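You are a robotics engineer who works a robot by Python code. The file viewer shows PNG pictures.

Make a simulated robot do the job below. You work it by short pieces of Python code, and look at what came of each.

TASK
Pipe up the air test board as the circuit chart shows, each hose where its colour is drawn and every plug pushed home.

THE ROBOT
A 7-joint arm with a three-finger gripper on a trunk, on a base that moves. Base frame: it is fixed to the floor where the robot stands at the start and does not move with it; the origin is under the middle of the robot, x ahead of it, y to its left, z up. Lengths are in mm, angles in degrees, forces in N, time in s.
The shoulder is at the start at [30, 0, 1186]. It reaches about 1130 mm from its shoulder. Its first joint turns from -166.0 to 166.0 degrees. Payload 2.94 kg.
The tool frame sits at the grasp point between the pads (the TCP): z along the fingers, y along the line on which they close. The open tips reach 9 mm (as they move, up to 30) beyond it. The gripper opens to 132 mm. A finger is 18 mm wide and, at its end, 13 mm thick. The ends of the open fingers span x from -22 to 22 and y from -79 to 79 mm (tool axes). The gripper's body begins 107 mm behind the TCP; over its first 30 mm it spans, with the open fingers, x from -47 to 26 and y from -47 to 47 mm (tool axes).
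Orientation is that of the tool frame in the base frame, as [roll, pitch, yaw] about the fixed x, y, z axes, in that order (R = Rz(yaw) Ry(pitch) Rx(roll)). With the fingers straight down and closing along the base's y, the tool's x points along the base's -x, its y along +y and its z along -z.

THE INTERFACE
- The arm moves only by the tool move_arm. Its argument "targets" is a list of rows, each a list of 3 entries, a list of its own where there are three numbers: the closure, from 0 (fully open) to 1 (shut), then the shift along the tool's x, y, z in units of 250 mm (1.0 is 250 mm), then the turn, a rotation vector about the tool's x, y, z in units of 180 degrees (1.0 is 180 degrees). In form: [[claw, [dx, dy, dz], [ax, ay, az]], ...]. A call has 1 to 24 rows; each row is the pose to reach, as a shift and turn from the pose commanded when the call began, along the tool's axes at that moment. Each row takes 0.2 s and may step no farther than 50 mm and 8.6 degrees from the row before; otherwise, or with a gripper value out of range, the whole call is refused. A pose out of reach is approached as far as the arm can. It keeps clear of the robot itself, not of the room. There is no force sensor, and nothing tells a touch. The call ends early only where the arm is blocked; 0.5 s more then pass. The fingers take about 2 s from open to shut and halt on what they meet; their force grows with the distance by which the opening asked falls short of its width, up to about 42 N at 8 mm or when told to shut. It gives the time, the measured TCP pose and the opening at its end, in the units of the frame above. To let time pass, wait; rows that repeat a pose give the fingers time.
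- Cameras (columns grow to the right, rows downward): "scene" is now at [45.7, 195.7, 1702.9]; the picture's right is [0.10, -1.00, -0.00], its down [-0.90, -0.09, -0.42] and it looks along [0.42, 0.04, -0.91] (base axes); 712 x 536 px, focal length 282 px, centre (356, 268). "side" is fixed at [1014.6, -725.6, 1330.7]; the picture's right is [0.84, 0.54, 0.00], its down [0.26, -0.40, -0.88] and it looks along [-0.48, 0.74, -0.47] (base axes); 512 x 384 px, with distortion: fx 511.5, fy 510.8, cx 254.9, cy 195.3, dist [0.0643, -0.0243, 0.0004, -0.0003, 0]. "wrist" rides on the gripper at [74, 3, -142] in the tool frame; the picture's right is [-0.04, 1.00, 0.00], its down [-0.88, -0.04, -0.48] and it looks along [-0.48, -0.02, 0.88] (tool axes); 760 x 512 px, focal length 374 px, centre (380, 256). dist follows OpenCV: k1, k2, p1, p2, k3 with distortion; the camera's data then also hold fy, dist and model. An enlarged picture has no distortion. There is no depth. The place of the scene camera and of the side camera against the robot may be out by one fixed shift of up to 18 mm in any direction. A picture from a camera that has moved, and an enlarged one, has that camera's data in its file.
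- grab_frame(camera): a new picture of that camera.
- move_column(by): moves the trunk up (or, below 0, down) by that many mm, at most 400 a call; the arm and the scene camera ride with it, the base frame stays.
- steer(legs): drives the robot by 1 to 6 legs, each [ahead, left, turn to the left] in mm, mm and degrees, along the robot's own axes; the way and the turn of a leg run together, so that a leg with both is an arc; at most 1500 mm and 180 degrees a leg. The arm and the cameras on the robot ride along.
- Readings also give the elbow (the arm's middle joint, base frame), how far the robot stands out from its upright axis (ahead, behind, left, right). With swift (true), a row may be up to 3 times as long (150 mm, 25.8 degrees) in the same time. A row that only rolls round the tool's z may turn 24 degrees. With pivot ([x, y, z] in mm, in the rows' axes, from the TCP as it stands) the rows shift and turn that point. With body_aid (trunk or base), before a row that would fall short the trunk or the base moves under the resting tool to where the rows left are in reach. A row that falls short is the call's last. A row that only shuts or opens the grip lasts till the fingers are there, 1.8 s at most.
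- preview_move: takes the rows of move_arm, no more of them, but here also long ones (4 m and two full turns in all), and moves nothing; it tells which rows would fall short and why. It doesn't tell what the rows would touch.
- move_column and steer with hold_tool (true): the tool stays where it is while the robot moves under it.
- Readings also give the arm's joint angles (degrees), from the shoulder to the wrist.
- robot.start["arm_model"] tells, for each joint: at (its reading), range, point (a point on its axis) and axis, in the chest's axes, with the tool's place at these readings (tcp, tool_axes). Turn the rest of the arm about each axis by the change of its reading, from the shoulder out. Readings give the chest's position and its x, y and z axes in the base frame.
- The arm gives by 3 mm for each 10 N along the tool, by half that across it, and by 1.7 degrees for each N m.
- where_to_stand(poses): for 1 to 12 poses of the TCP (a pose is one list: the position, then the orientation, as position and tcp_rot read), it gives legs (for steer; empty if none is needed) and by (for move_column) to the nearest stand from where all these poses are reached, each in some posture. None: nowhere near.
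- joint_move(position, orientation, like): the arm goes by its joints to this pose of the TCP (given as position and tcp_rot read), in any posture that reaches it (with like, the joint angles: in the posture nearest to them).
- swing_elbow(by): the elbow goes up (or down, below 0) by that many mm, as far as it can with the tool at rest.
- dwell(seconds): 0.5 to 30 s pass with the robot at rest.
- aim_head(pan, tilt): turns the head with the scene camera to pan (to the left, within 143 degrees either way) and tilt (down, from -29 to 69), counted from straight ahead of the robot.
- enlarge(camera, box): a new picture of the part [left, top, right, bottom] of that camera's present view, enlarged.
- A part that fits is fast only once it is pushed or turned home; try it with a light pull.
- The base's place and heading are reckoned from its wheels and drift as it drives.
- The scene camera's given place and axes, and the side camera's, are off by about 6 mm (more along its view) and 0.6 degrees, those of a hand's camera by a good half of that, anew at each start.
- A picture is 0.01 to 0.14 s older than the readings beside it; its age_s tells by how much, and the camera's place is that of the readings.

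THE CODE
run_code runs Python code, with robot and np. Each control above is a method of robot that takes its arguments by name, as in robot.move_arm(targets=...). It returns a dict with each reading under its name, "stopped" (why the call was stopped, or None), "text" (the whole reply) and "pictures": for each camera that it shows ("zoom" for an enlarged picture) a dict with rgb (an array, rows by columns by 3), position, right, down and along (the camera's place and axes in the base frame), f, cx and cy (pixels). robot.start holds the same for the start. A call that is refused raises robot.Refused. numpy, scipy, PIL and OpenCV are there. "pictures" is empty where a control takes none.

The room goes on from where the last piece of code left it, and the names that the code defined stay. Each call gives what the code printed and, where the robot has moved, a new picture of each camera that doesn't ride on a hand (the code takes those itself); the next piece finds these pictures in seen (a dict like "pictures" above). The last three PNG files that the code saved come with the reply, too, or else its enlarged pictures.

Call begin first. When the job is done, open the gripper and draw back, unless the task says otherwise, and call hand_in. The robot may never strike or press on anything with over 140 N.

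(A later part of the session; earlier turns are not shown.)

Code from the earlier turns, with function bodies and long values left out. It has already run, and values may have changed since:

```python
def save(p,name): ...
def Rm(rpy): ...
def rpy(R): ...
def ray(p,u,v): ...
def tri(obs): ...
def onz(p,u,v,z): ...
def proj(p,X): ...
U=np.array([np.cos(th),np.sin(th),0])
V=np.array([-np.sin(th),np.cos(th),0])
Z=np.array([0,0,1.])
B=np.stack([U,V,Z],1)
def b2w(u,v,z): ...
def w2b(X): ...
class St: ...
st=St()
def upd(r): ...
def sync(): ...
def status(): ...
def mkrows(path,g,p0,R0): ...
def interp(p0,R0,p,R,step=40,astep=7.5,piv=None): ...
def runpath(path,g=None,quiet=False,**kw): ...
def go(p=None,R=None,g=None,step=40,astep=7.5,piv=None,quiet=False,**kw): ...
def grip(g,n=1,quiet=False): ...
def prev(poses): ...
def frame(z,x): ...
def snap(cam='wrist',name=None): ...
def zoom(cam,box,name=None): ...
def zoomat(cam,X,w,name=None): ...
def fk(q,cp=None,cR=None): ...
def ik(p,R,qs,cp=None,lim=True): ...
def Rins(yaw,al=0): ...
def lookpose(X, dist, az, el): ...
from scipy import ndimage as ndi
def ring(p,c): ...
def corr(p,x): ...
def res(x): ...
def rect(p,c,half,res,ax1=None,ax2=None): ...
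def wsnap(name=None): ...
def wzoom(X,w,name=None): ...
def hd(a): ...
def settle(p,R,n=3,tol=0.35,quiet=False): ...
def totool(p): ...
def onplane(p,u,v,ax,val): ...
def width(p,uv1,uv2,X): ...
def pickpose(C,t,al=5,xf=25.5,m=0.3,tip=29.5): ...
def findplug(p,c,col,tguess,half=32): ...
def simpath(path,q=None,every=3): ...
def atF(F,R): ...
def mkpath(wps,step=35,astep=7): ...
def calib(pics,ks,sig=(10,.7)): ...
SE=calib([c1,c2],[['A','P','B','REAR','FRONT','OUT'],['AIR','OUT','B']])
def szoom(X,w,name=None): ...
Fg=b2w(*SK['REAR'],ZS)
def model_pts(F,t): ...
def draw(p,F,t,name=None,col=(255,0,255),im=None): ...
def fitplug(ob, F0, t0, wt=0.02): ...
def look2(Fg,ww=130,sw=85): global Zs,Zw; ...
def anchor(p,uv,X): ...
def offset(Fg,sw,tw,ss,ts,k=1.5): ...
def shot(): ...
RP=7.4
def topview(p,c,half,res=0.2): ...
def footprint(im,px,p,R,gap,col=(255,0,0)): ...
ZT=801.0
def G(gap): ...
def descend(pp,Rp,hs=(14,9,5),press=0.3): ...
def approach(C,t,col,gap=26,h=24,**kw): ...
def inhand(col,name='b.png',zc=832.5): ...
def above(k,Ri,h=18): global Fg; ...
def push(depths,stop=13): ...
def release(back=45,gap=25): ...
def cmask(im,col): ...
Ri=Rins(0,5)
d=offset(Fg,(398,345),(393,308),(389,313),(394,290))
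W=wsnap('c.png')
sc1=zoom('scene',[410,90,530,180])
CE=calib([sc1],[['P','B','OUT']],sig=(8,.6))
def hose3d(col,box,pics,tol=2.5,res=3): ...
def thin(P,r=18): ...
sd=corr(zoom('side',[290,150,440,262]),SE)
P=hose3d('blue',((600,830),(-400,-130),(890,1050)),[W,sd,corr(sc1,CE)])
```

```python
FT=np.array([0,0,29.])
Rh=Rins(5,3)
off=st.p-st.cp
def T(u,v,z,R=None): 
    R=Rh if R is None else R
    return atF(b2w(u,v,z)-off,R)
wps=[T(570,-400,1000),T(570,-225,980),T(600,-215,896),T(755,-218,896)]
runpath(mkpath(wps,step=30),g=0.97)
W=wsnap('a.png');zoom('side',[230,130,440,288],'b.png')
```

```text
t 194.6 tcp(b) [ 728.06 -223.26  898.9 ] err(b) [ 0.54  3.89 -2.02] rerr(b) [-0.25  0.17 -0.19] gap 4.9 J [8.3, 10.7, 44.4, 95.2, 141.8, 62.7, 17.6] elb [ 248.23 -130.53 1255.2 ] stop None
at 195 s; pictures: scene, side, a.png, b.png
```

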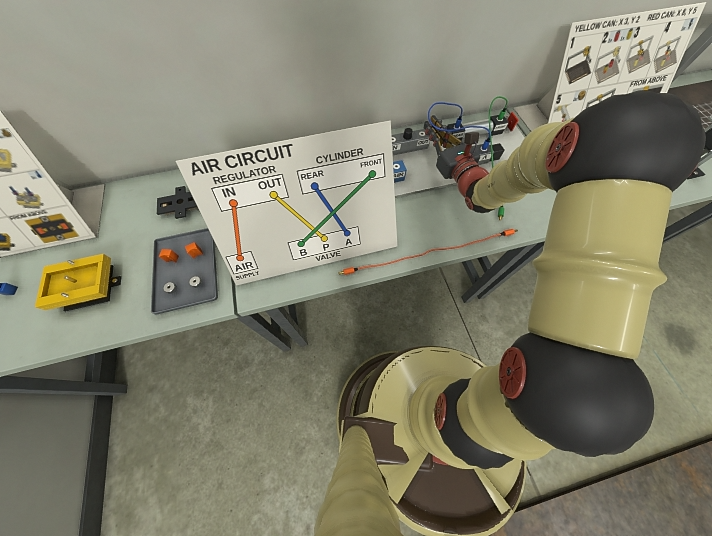

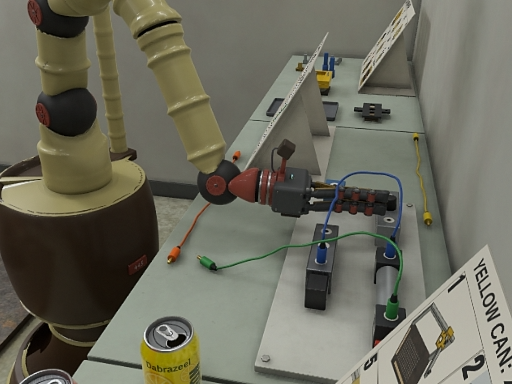

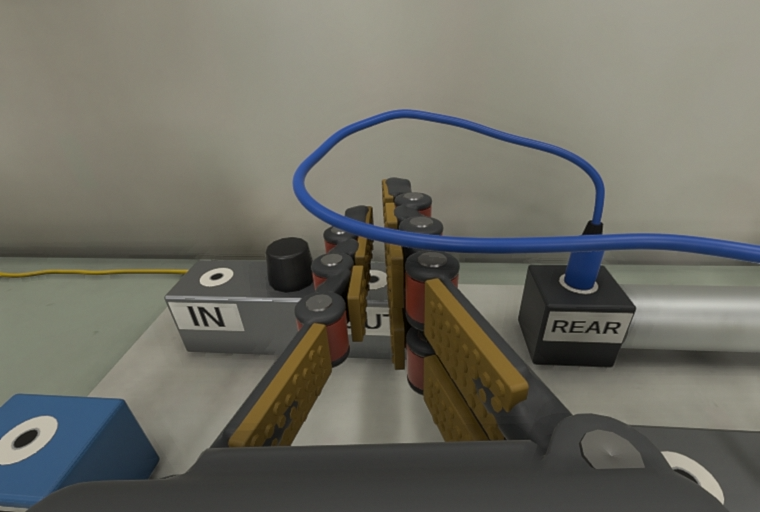

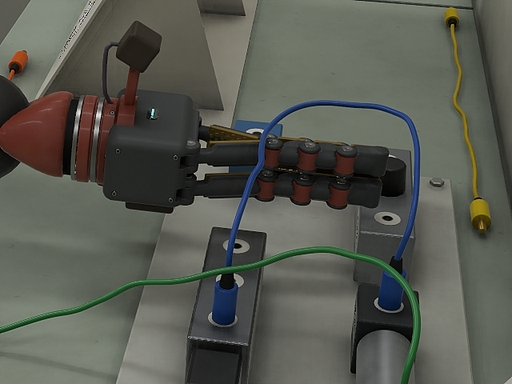

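```python
runpath(mkpath([T(762,-222,920),T(795,-228,935),T(795,-255,975),T(795,-295,1000)],step=15))
zoom('scene',[400,50,580,185],'a.png');zoom('side',[230,100,470,280],'b.png')
runpath(mkpath([T(795,-340,1005),T(795,-375,998)],step=15))
zoom('side',[230,100,470,280],'c.png')
```

```text
t 198.4 tcp(b) [ 769.79 -299.25 1003.4 ] err(b) [ 2.26  4.9  -1.52] rerr(b) [-0.22  0.18 -0.09] gap 4.9 J [13.1, 12.3, 34.6, 87.7, 129.8, 53.5, 32.9] elb [ 228.48 -141.56 1281.6 ] stop None
t 200.4 tcp(b) [ 767.36 -381.63 1001.  ] err(b) [-0.17  2.52 -1.92] rerr(b) [-0.2   0.08 -0.2 ] gap 4.9 J [19.6, 19.1, 31.4, 80.9, 121.6, 55.6, 39.4] elb [ 237.95 -187.71 1262.8 ] stop None
at 200 s; pictures: scene, side, a.png, b.png, c.png
```

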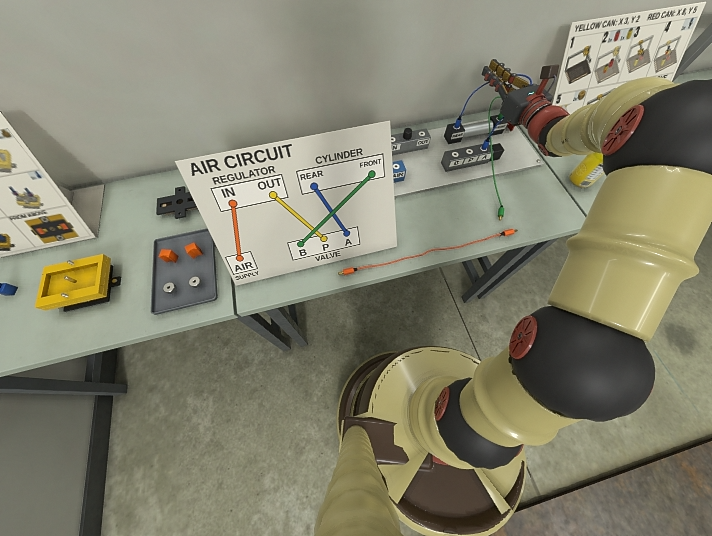

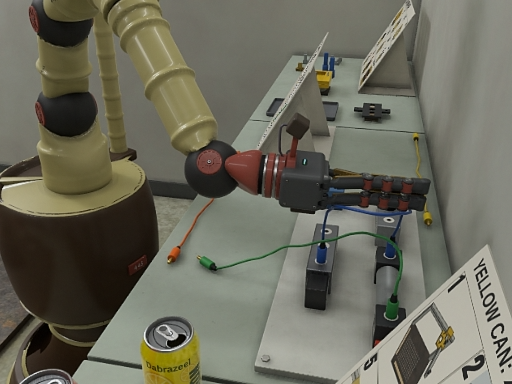

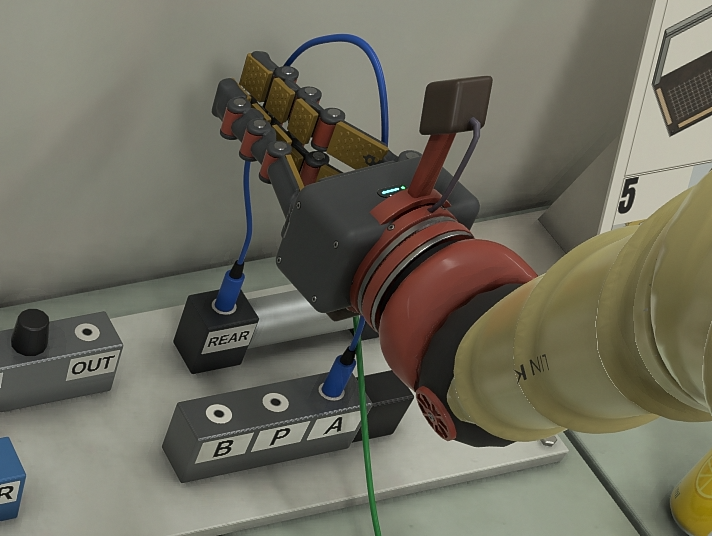

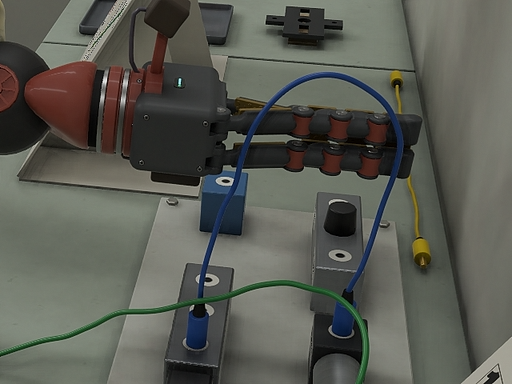

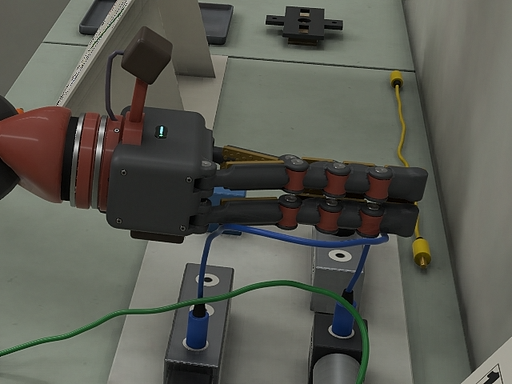

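```python
runpath(mkpath([T(795,-405,985),T(795,-380,1060),T(780,-330,1100),T(640,-300,1090)],step=18))
zoom('scene',[400,50,580,185],'a.png');W=wsnap('b.png')
```

```text
t 204.6 tcp(b) [ 613.93 -304.08 1092.  ] err(b) [ 1.41  5.07 -2.92] rerr(b) [-0.2   0.08 -0.19] gap 4.9 J [24.7, -7.5, 33.2, 104.8, 116.5, 58.4, 42.7] elb [ 104.51  -85.25 1344.3 ] stop None
at 205 s; pictures: scene, side, a.png, b.png
```

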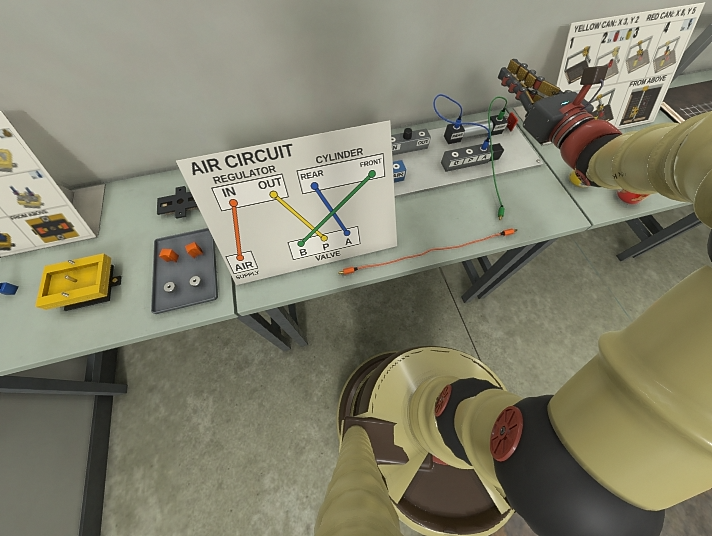

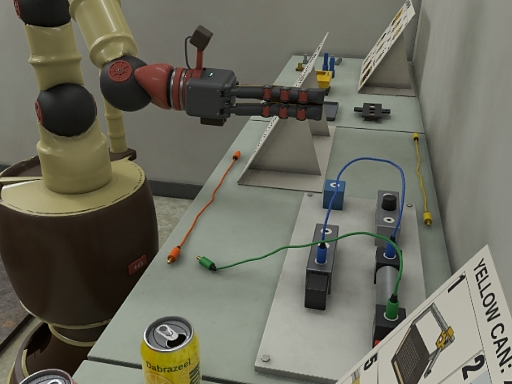

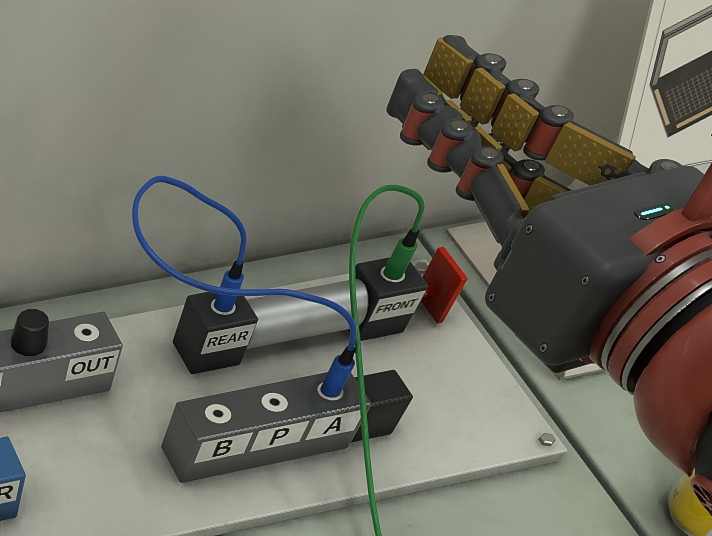

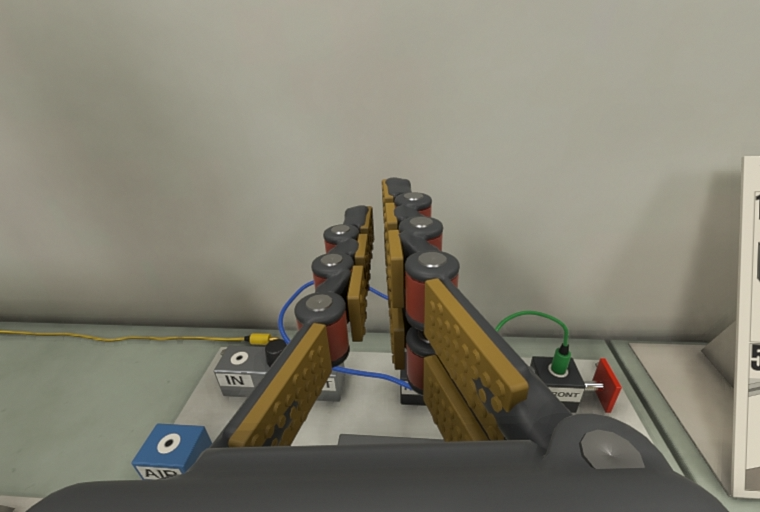

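```python
FT=np.array([-26.,0,26.5])
wa=[wsnap()]
wps=[(b2w(600,-260,1080),frame(-Z+0.9*U+0.2*V,V+0.5*Z+0.5*U)),(b2w(660,-200,1060),frame(-Z+0.25*U,V))]
runpath(mkpath(wps),g=G(22))
go(b2w(745,-130,1000),frame(-Z+0.3*U,V))
wa.append(wsnap('a.png'))
Za=wzoom(b2w(844,-105,808),200,'b.png')
zoom('side',[400,130,490,260],'c.png')
```

```text
t 209.2 tcp(b) [ 660.96 -193.96 1055.9 ] err(b) [ 0.96  6.04 -4.1 ] rerr(b) [ 0.    0.04 -0.1 ] gap 22.0 J [-2.2, 13.4, 9.5, 76.7, 4.7, 66.8, 70.8] elb [ 197.93  -64.47 1346.9 ] stop None
t 210.6 tcp(b) [ 746.29 -124.98  999.3 ] err(b) [ 1.29  5.02 -0.7 ] rerr(b) [-0.2  0.3 -0.1] gap 21.7 J [-10.1, 21.1, 10.9, 71.7, 3.2, 59.9, 78.7] elb [ 258.04  -53.87 1317.8 ] stop None
at 211 s; pictures: scene, side, a.png, b.png, c.png
```

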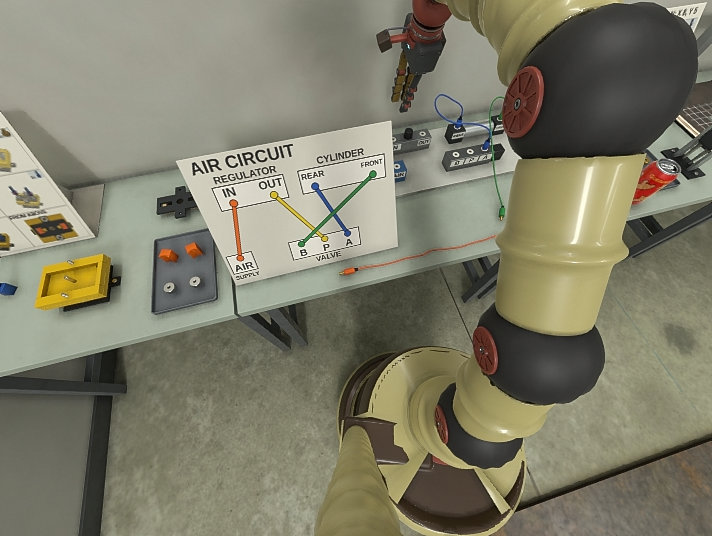

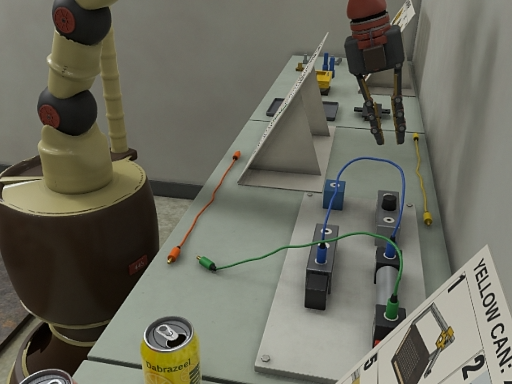

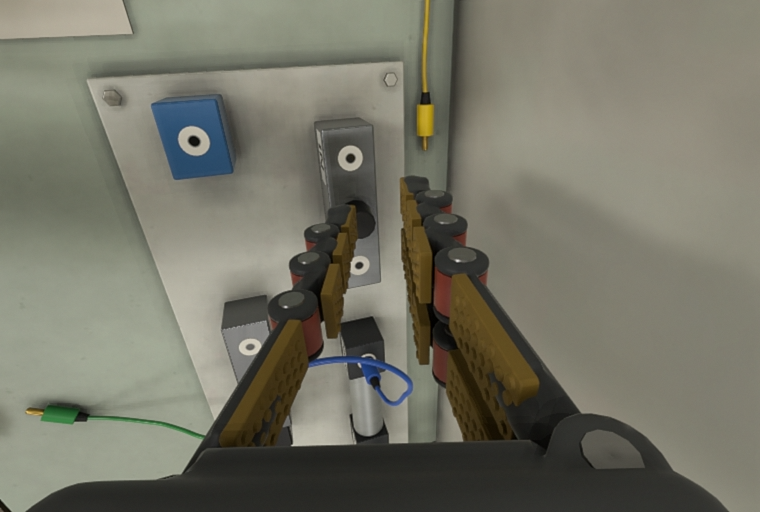

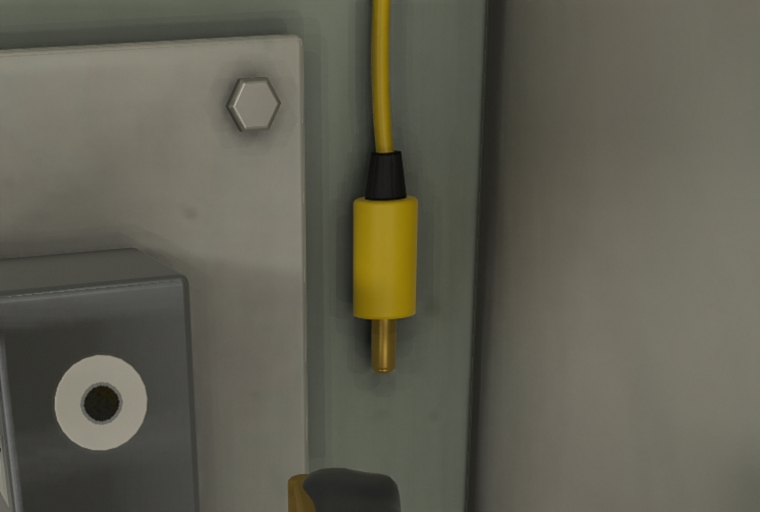

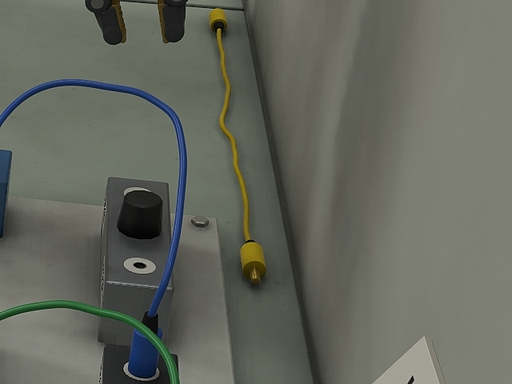

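```python
C,t=findplug(Za,onz(Za,385,258,ZT+RP),'yellow',-V)
print('board edge',w2b(onz(Za,303,200,811)),'corner',w2b(onz(Za,301,36,811)),'table edge',w2b(onz(Za,478,200,ZT)),w2b(onz(Za,466,480,ZT)))
r=robot.aim_head(pan=15,tilt=20);upd(r)
sA=snap('scene','a.png')
```

```text
plug centre [ 844.89 -107.71  808.4 ] heading -90.0 size 30.8 16.3
board edge [823.74 -90.61 811.  ] corner [823.82 -57.54 811.  ] table edge [872.16 -95.21 801.  ] [ 871.97 -164.63  801.  ]
at 212 s; pictures: scene, side, a.png
```

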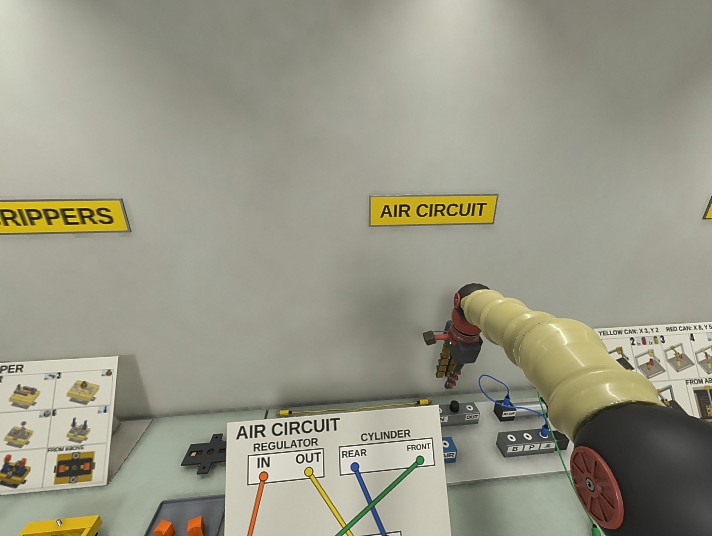

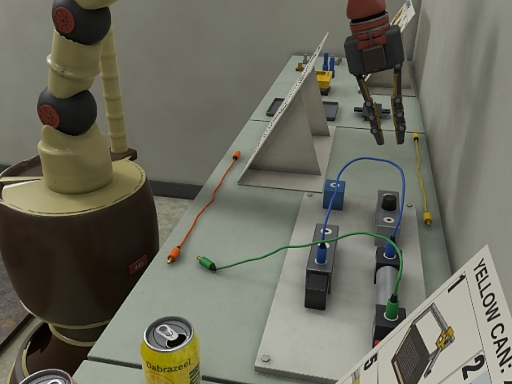

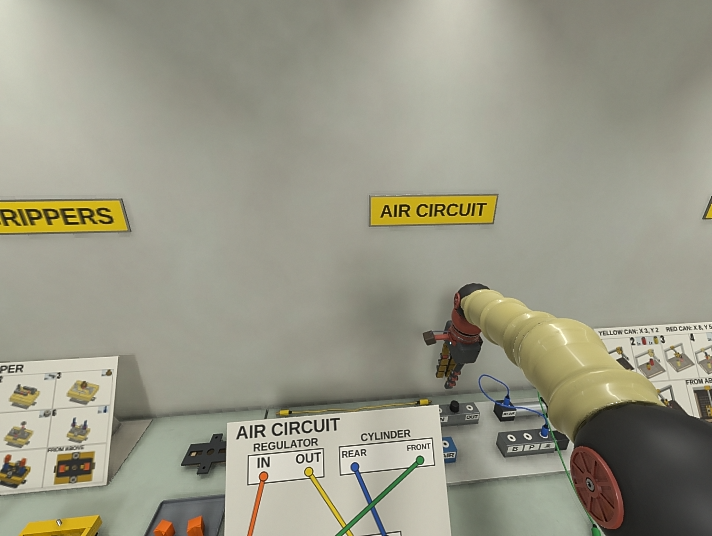

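```python
s0=robot.start['pictures']['scene']
for c in (np.zeros(6),CE):
    X,e=tri([(corr(s0,c),305.5,14.5),(corr(sA,c),369.5,226.5)]);print(w2b(X),e)
sZ=zoom('scene',[355,165,515,285],'b.png')
Rl=frame(hd(25)*np.cos(np.radians(-20))+Z*np.sin(np.radians(20)),Z)
wps=[(b2w(690,-180,1100),frame(-Z+0.9*U+0.5*V,V+0.8*Z+0.5*U)),(b2w(720,-200,1250),frame(hd(25)+0.15*Z,Z))]
path=mkpath(wps);simpath(path)
```

```text
[ 858.39   81.27 1386.  ] [1.05, 1.05]
[ 860.46   77.29 1385.8 ] [0.08, 0.08]
0 [-7. 19. 11. 73. 10. 59. 78.] 0.0 F [ 745. -161.  988.] wrist [ 650. -155. 1267.] elb [ 250.  -60. 1323.]
3 [ 1. 14. 11. 79. 28. 57. 76.] 0.0 F [ 722. -175. 1026.] wrist [ 588. -222. 1286.] elb [ 205.  -75. 1343.]
6 [ 8.  9. 11. 86. 47. 56. 74.] 0.0 F [ 698. -189. 1065.] wrist [ 522. -273. 1287.] elb [ 162.  -79. 1358.]
9 [13.  8. 12. 88. 69. 59. 67.] 0.0 F [ 715. -188. 1119.] wrist [ 493. -311. 1273.] elb [ 154.  -88. 1358.]
12 [15.  8. 12. 91. 91. 63. 61.] 0.0 F [ 731. -188. 1174.] wrist [ 478. -324. 1244.] elb [ 152.  -93. 1357.]
15 [ 14.   9.  12.  95. 113.  67.  57.] 0.0 F [ 747. -187. 1228.] wrist [ 480. -312. 1210.] elb [ 158.  -94. 1355.]
at 212 s; pictures: b.png
```

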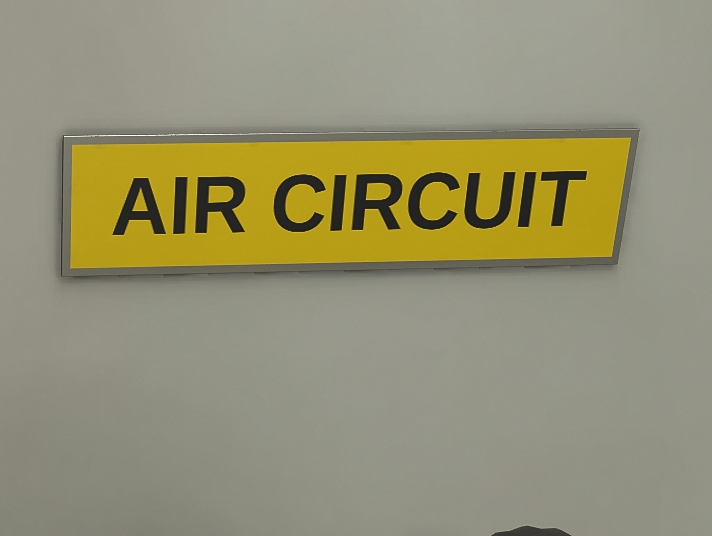

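```python
r=robot.aim_head(pan=-5,tilt=55);upd(r)
sB=corr(snap('scene','a.png'),CE)
sdz=corr(zoom('side',[225,20,385,200],'b.png'),SE)
X,e=tri([(corr(s0,CE),380,200),(corr(sA,CE),439,405.5)]);print('chart TR',w2b(X),e, proj(sdz,X))
def segdist(a,b,c,d):
    s=np.linspace(0,1,40)[:,None];P=a+(b-a)*s;Q=c+(d-c)*s
    return np.linalg.norm(P[:,None]-Q[None],axis=2).min()
CH=[(b2w(588,-20,1070),b2w(588,395,1070)),(b2w(588,-20,1070),b2w(438,-22,803))]
def chartclear(q=None,cp=None):
    q=np.array(st.last['joint angles']) if q is None else q
    p,R,pts=fk(q,cp)
    return [round(min(segdist(a,b,*c) for c in CH)) for a,b in((pts[3],pts[4]),(pts[4],pts[5]),(pts[5],p-107*R[:,2]),(p+R@[74,3,-142],p+R@[74,3,-141]))]
ph=np.radians(13);Rw=frame(-Z*np.cos(ph)+U*np.sin(ph),V)
pw=b2w(844.5,-60,807)-Rw@[0,0,25.5]
for dz in (0,100,200):
    cp=np.array(st.last['chest position'])+dz*Z
    q,e=ik(pw,Rw,st.last['joint angles'],cp);print(dz,q.round(0),round(e,1),chartclear(q,cp))
print('now',chartclear())
for uv in ((384,150),(381,100),(380,50),(381,5)): print(w2b(onz(Za,*uv,806)))
```

```text
chart TR [ 561.18  -18.64 1098.96] [1.17, 1.17] [239.7   65.87]
0 [-16.  41.  11.  60.   1.  55.  86.] 0.0 [148, 98, 196, 243]
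100 [-16.  47.  12.  63.   1.  45.  85.] 0.0 [178, 123, 196, 243]
200 [-16.  54.  12.  63.   2.  38.  85.] 0.0 [204, 142, 196, 243]
now [322, 223, 165, 139]
[845.46 -81.96 806.  ]
[844.59 -71.46 806.  ]
[844.23 -61.32 806.  ]
[844.37 -52.48 806.  ]
at 213 s; pictures: scene, side, a.png, b.png
```

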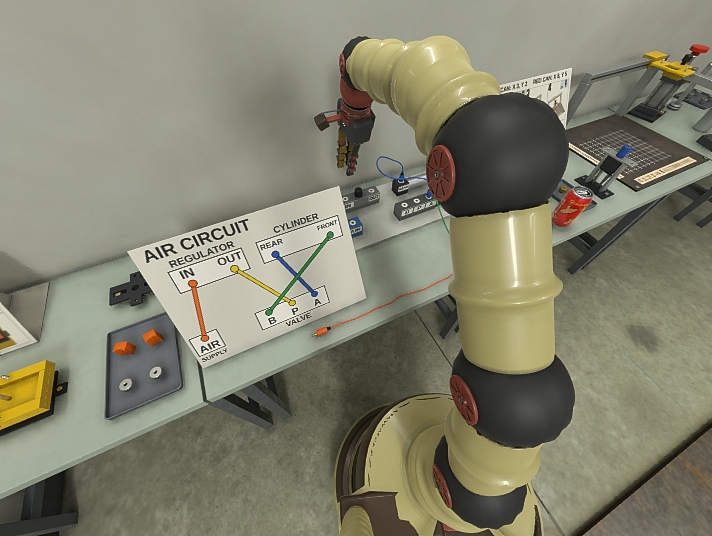

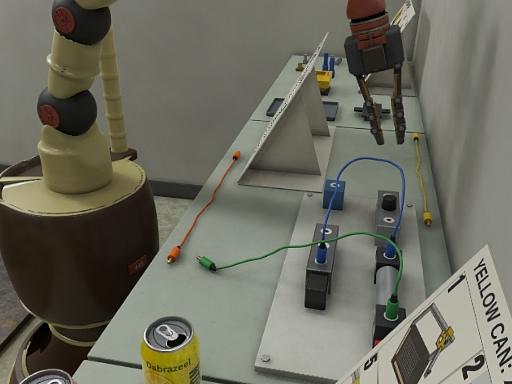

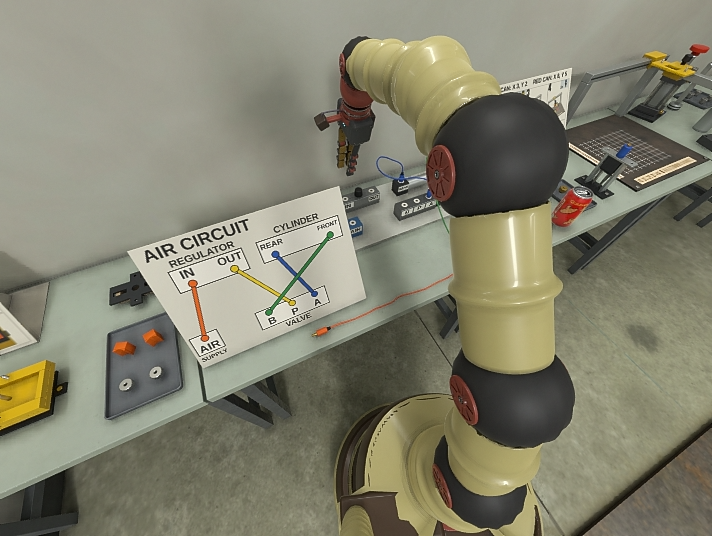

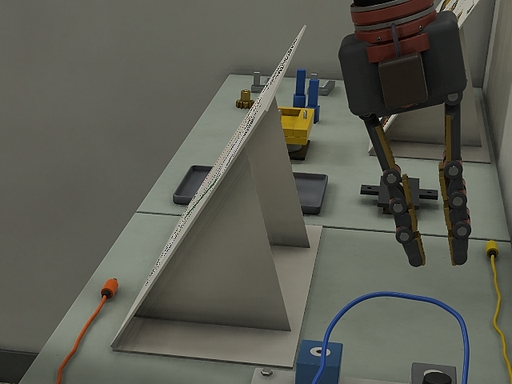

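```python
CH=[(b2w(586,-28,1075),b2w(586,395,1075)),(b2w(586,-28,1075),b2w(438,-25,803))]
ph=np.radians(11);Rw=frame(-Z*np.cos(ph)+U*np.sin(ph),V)
tipm=b2w(844.3,-59,ZT+3.5);pw=tipm-Rw@[0,0,29.5]
off=st.p-st.cp
go(pw-130*Rw[:,2]-off-10*U,Rw,g=G(13),step=25)
go(pw-60*Rw[:,2]-(st.p-st.cp),Rw,step=20)
go(pw-25*Rw[:,2]-(st.p-st.cp),Rw,step=12)
print(chartclear())
Za=wzoom(tipm,200,'a.png');zoom('side',[350,60,470,240],'b.png');zoom('side',[395,170,460,235],'c.png')
```

```text
t 214.8 tcp(b) [801.98 -61.77 961.4 ] err(b) [-0.85  2.99 -2.27] rerr(b) [-0.4  0.  -0.1] gap 12.8 J [-16.4, 33.8, 7.8, 59.2, 0.4, 67.9, 86.2] elb [ 327.91  -31.31 1266.  ] stop None
t 216.2 tcp(b) [829.08 -57.4  892.2 ] err(b) [ 1.01  4.58 -2.43] rerr(b) [-0.3  0.  -0.3] gap 12.8 J [-16.8, 38.7, 9.6, 57.5, 0.4, 62.9, 86.5] elb [ 362.    -31.66 1231.8 ] stop None
t 218.0 tcp(b) [832.37 -60.33 857.5 ] err(b) [-0.53  3.26 -2.92] rerr(b) [-0.3  0.  -0.3] gap 12.8 J [-16.6, 40.0, 10.9, 57.9, 0.4, 59.9, 86.3] elb [ 368.89  -30.05 1219.4 ] stop None
[158, 110, 200, 232]
at 218 s; pictures: scene, side, a.png, b.png, c.png
```

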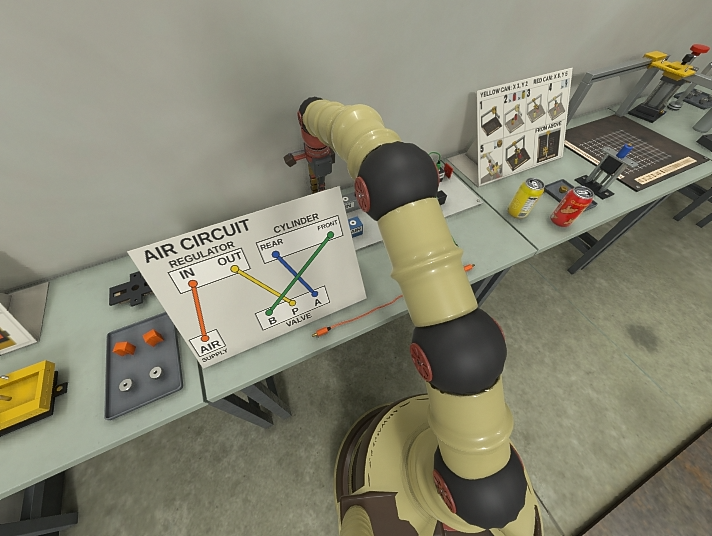

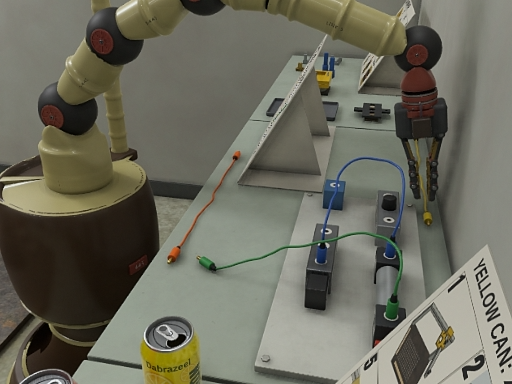

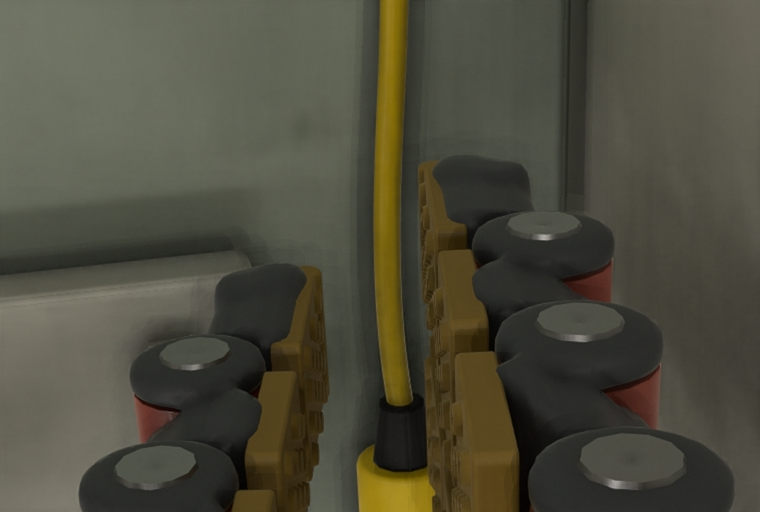

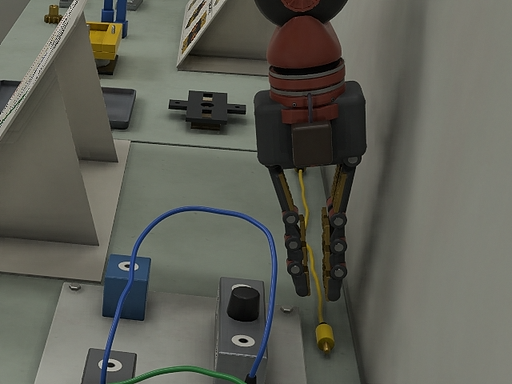

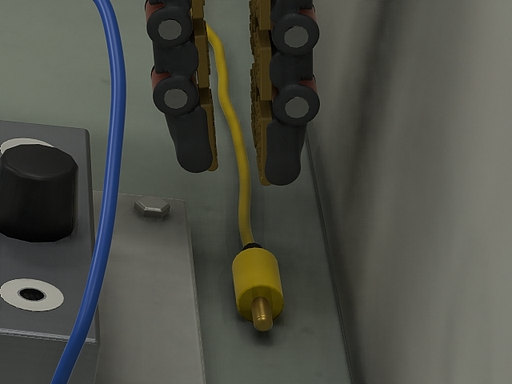

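```python
for uv in ((399,402),(388,300),(388,200),(392,100)): print(w2b(onz(Za,*uv,807)))
hu=w2b(onz(Za,388,260,807))[0];rv=w2b(onz(Za,399,402,808))[1]
tipm=b2w(hu+0.7,rv+24,ZT+4.2);pw=tipm-Rw@[0,0,29.5]
descend(pw,Rw,hs=(16,10,5),press=0)
for i in range(2): go(st.cp-1.0*Z)
Za=wzoom(tipm,160,'a.png');zoom('side',[395,180,460,235],'c.png')
```

```text
[845.79 -82.   807.  ]
[844.79 -65.1  807.  ]
[845.43 -49.88 807.  ]
[846.58 -35.74 807.  ]
descended: miss [ 1.59  0.22 -0.16] offs [ 0.2  3.8 -2.3] now [ 1.79  4.02 -2.45]
t 220.6 tcp(b) [841.55 -57.43 834.  ] err(b) [ 1.63  3.87 -1.45] rerr(b) [-0.3  0.  -0.3] gap 12.8 J [-16.8, 41.9, 11.4, 56.9, 0.4, 58.4, 86.5] elb [ 379.28  -33.36 1208.6 ] stop None
t 220.9 tcp(b) [841.67 -57.37 834.  ] err(b) [ 1.76  3.93 -0.45] rerr(b) [-0.3  0.  -0.3] gap 12.5 J [-16.8, 42.0, 11.3, 56.8, 0.4, 58.4, 86.5] elb [ 380.27  -31.27 1205.7 ] stop None
at 221 s; pictures: scene, side, a.png, c.png
```

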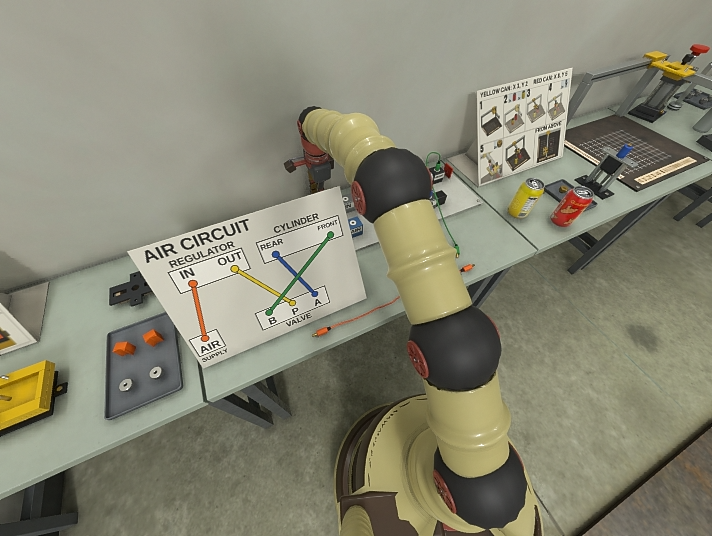

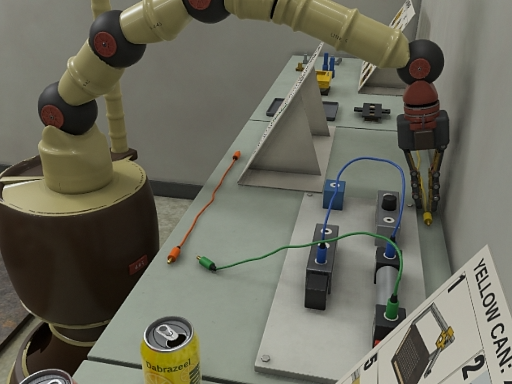

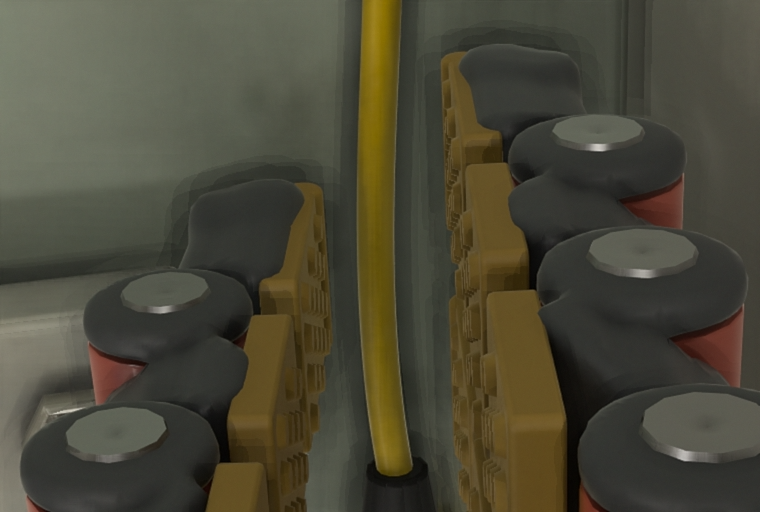

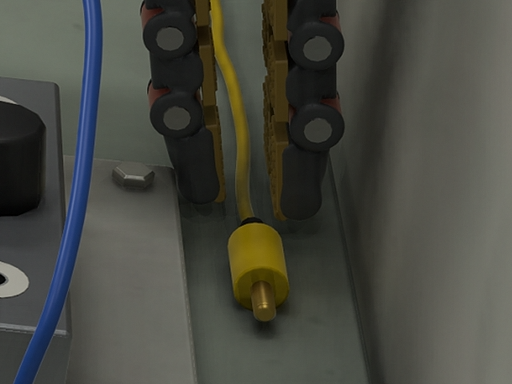

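```python
grip(1.0,3)
zoom('side',[395,180,460,235],'c.png')
go(st.cp-35*Rw[:,2],step=10)
Za=wzoom(st.p+st.R@[-15,0,27],220,'a.png');zoom('side',[385,160,460,235],'b.png')
```

```text
t 222.5 tcp(b) [840.58 -58.03 831.  ] err(b) [ 0.66  3.27 -3.45] rerr(b) [-0.4  0.1 -0.2] gap 2.4 J [-16.8, 42.1, 11.4, 56.9, 0.4, 58.3, 86.6] elb [ 381.36  -31.78 1208.8 ] stop None
t 223.7 tcp(b) [832.83 -56.77 867.5 ] err(b) [-0.41  4.53 -1.31] rerr(b) [-0.4  0.1 -0.2] gap 2.4 J [-16.9, 39.9, 10.6, 57.3, 0.3, 60.9, 86.6] elb [ 371.84  -33.59 1221.5 ] stop None
at 224 s; pictures: scene, side, c.png, a.png, b.png
```

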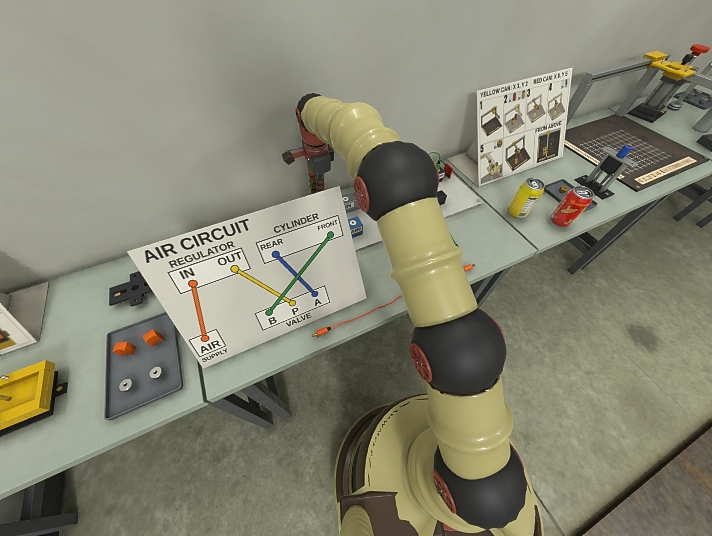

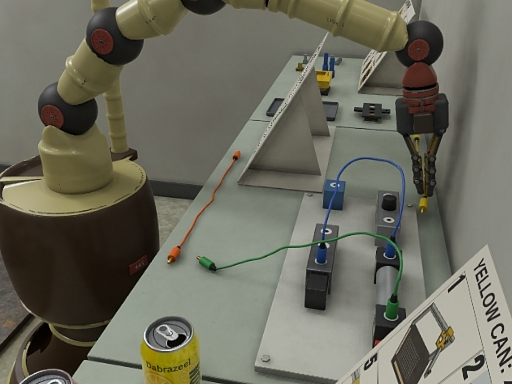

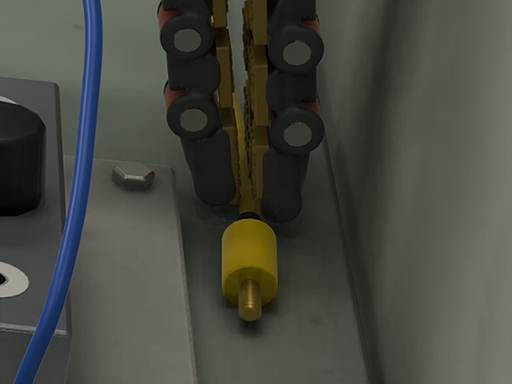

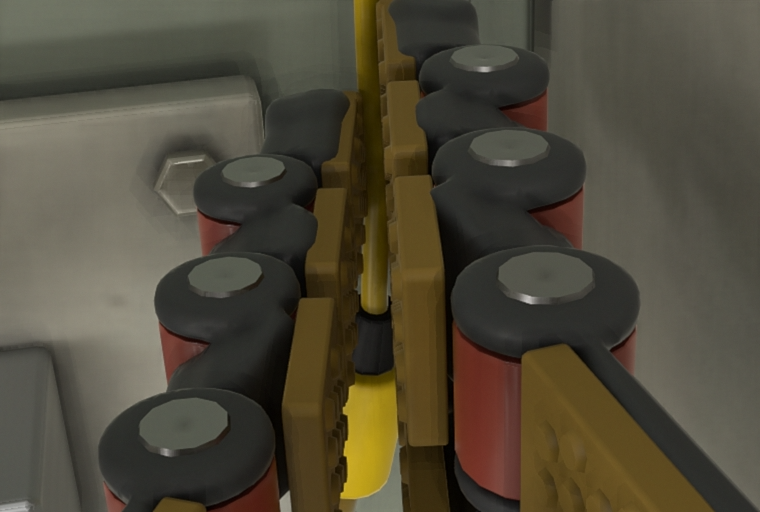

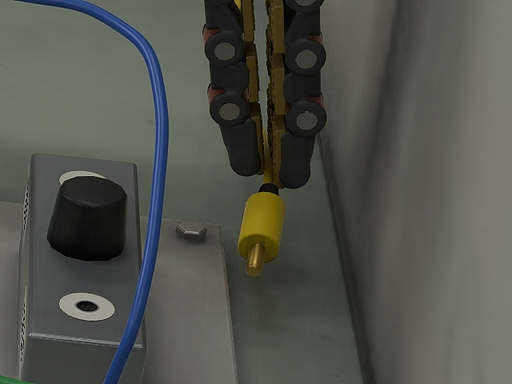

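```python
off=st.p-st.cp
Rv=frame(-Z,hd(84))
go(b2w(815,-57,935)-off,Rw,step=15)
go(b2w(712,-75,935)-off,Rv,step=15)
go(b2w(712,-88,875)-off,Rv,step=15)
print(chartclear())
W=wsnap('a.png');zoom('side',[300,110,460,230],'b.png')
```

```text
t 225.2 tcp(b) [815.36 -57.87 934.1 ] err(b) [-0.04  3.66 -2.21] rerr(b) [-0.4  0.1 -0.2] gap 2.0 J [-16.7, 36.1, 8.6, 57.6, 0.4, 66.4, 86.5] elb [ 346.55  -28.18 1251.5 ] stop None
t 227.0 tcp(b) [711.81 -77.25 936.  ] err(b) [-0.6   2.28 -0.31] rerr(b) [-0.12 -0.19 -0.3 ] gap 2.0 J [-14.7, 26.9, 11.5, 68.6, 0.0, 72.5, 90.6] elb [ 297.2   -39.67 1290.7 ] stop None
t 228.5 tcp(b) [712.91 -89.28 873.8 ] err(b) [ 0.5   3.25 -2.51] rerr(b) [-0.2   0.02 -0.2 ] gap 2.0 J [-13.8, 28.0, 14.6, 71.0, -0.1, 65.9, 89.6] elb [ 315.17  -44.4  1273.6 ] stop None
[228, 124, 137, 146]
at 229 s; pictures: scene, side, a.png, b.png
```

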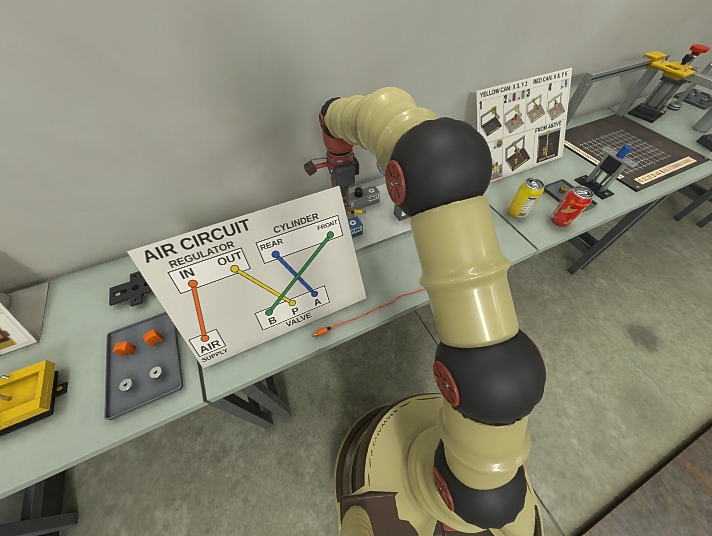

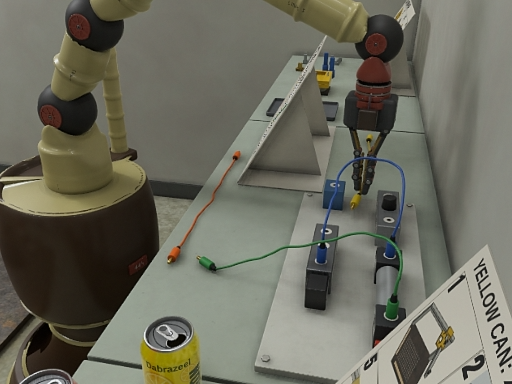

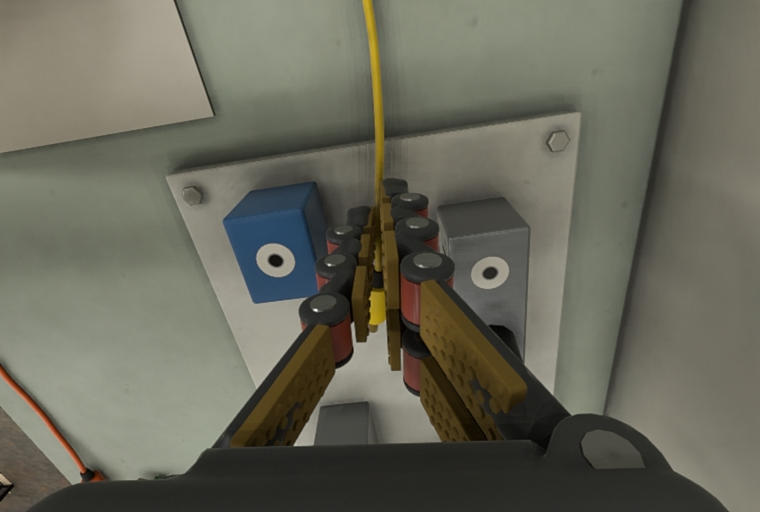

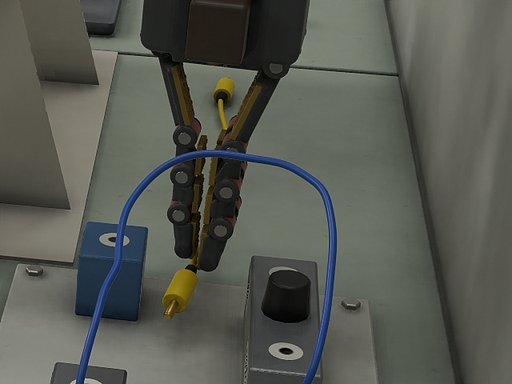

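```python
off=st.p-st.cp
go(b2w(716,-92,848)-off,Rv,step=10)
go(st.cp-4*Z)
go(st.cp-2.5*Z)
grip(G(18),2)
go(st.cp+40*Z,step=15)
W=wsnap('a.png');Za=wzoom(b2w(710,-138,817),220,'b.png');sd=szoom(b2w(710,-138,817),85,'c.png')
```

```text
t 229.9 tcp(b) [716.18 -90.81 850.  ] err(b) [ 0.68  4.44 -0.51] rerr(b) [-0.1   0.01 -0.2 ] gap 2.0 J [-13.6, 29.2, 15.6, 71.2, 0.0, 63.7, 89.4] elb [ 323.63  -46.89 1265.6 ] stop None
t 230.5 tcp(b) [716.73 -91.33 842.7 ] err(b) [ 1.23  3.92 -3.81] rerr(b) [-0.11 -0.09 -0.2 ] gap 2.0 J [-13.6, 29.4, 15.8, 71.2, 0.0, 63.2, 89.4] elb [ 323.05  -44.44 1263.7 ] stop None
t 231.1 tcp(b) [716.23 -91.25 843.1 ] err(b) [ 0.73  4.   -0.91] rerr(b) [-0.11 -0.09 -0.2 ] gap 2.0 J [-13.5, 29.4, 15.9, 71.3, 0.0, 62.9, 89.4] elb [ 326.39  -44.93 1266.  ] stop None
t 232.3 tcp(b) [716.13 -91.22 843.1 ] err(b) [ 0.63  4.03 -0.91] rerr(b) [-0.1   0.01 -0.2 ] gap 18.2 J [-13.6, 29.4, 15.9, 71.3, -0.1, 63.0, 89.4] elb [ 326.39  -44.93 1266.  ] stop None
t 233.3 tcp(b) [715.59 -90.38 881.5 ] err(b) [ 0.09  4.87 -2.51] rerr(b) [-0.01 -0.1  -0.1 ] gap 18.2 J [-13.6, 28.4, 14.1, 70.0, -0.1, 67.1, 89.5] elb [ 316.08  -45.7  1273.9 ] stop None
at 233 s; pictures: scene, side, a.png, b.png, c.png
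```

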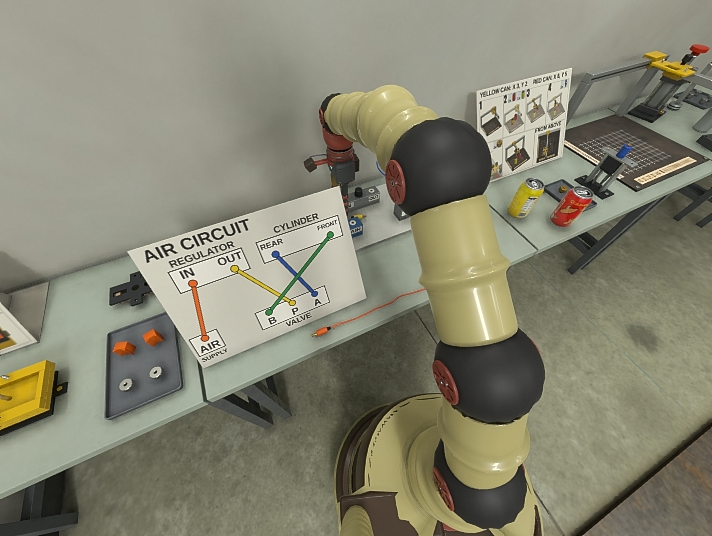

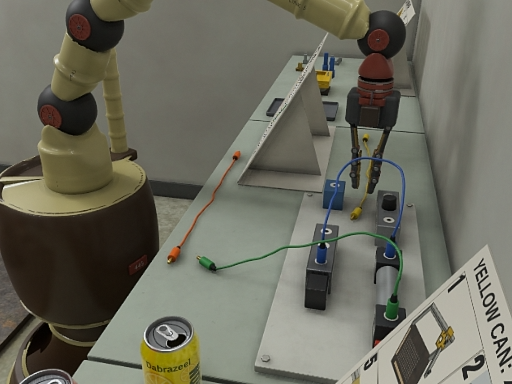

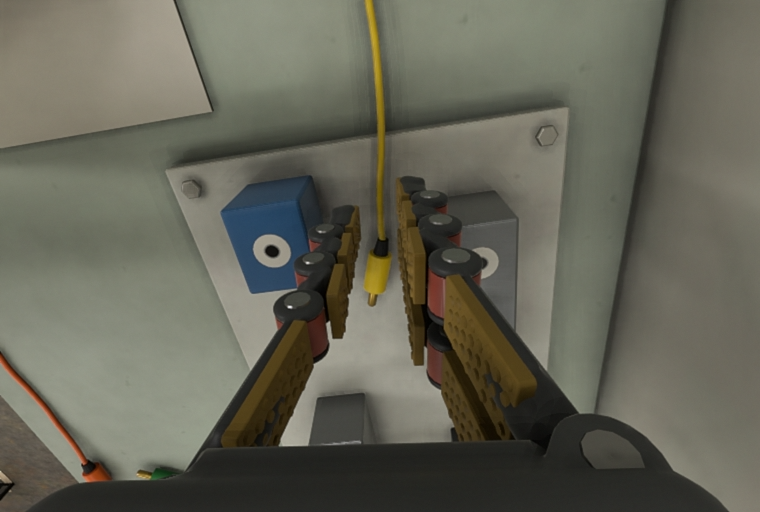

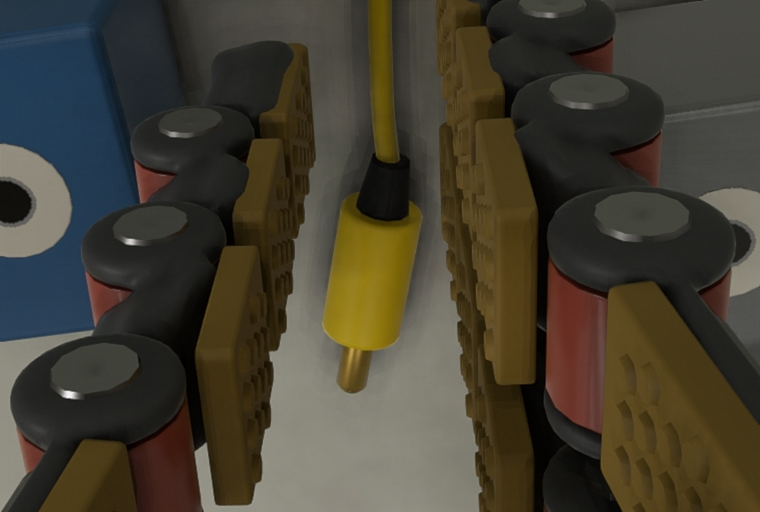

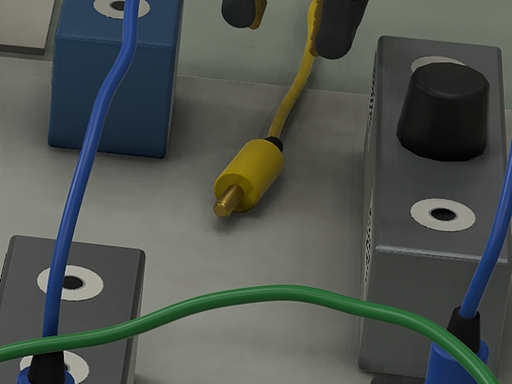

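```python
X,e=tri([(Za,391,163),(sd,277,140)]);print(w2b(X),e)
X,e=tri([(Za,351,382),(sd,222,209)]);print(w2b(X),e)
ZB=811.0
C,t=findplug(Za,onz(Za,372,275,ZB+RP),'yellow',hd(-106),half=20)
for yaw in (-106,-100,-96):
    pp,Rp=pickpose(C,hd(yaw),m=0,xf=26)
    for gap in (22,):
        pts=[w2b(pp+Rp@np.array([x,y,4.5]))[:2].round(0).tolist() for x,y in((25,gap/2+19),(-25,gap/2+19),(12,-gap/2-19),(-12,-gap/2-19))]
        print(yaw,gap,pts)
```

```text
[ 715.32 -117.32  820.87] [0.12, 0.12]
[ 700.15 -163.97  819.12] [0.27, 0.27]
plug centre [ 707.36 -142.45  818.4 ] heading -107.4 size 32.5 14.8
-106 22 [[747.0, -113.0], [733.0, -160.0], [686.0, -108.0], [679.0, -131.0]]
-100 22 [[744.0, -109.0], [735.0, -158.0], [682.0, -111.0], [678.0, -134.0]]
-96 22 [[741.0, -106.0], [736.0, -156.0], [680.0, -113.0], [678.0, -136.0]]
at 233 s; pictures: none, as the robot has not moved
```

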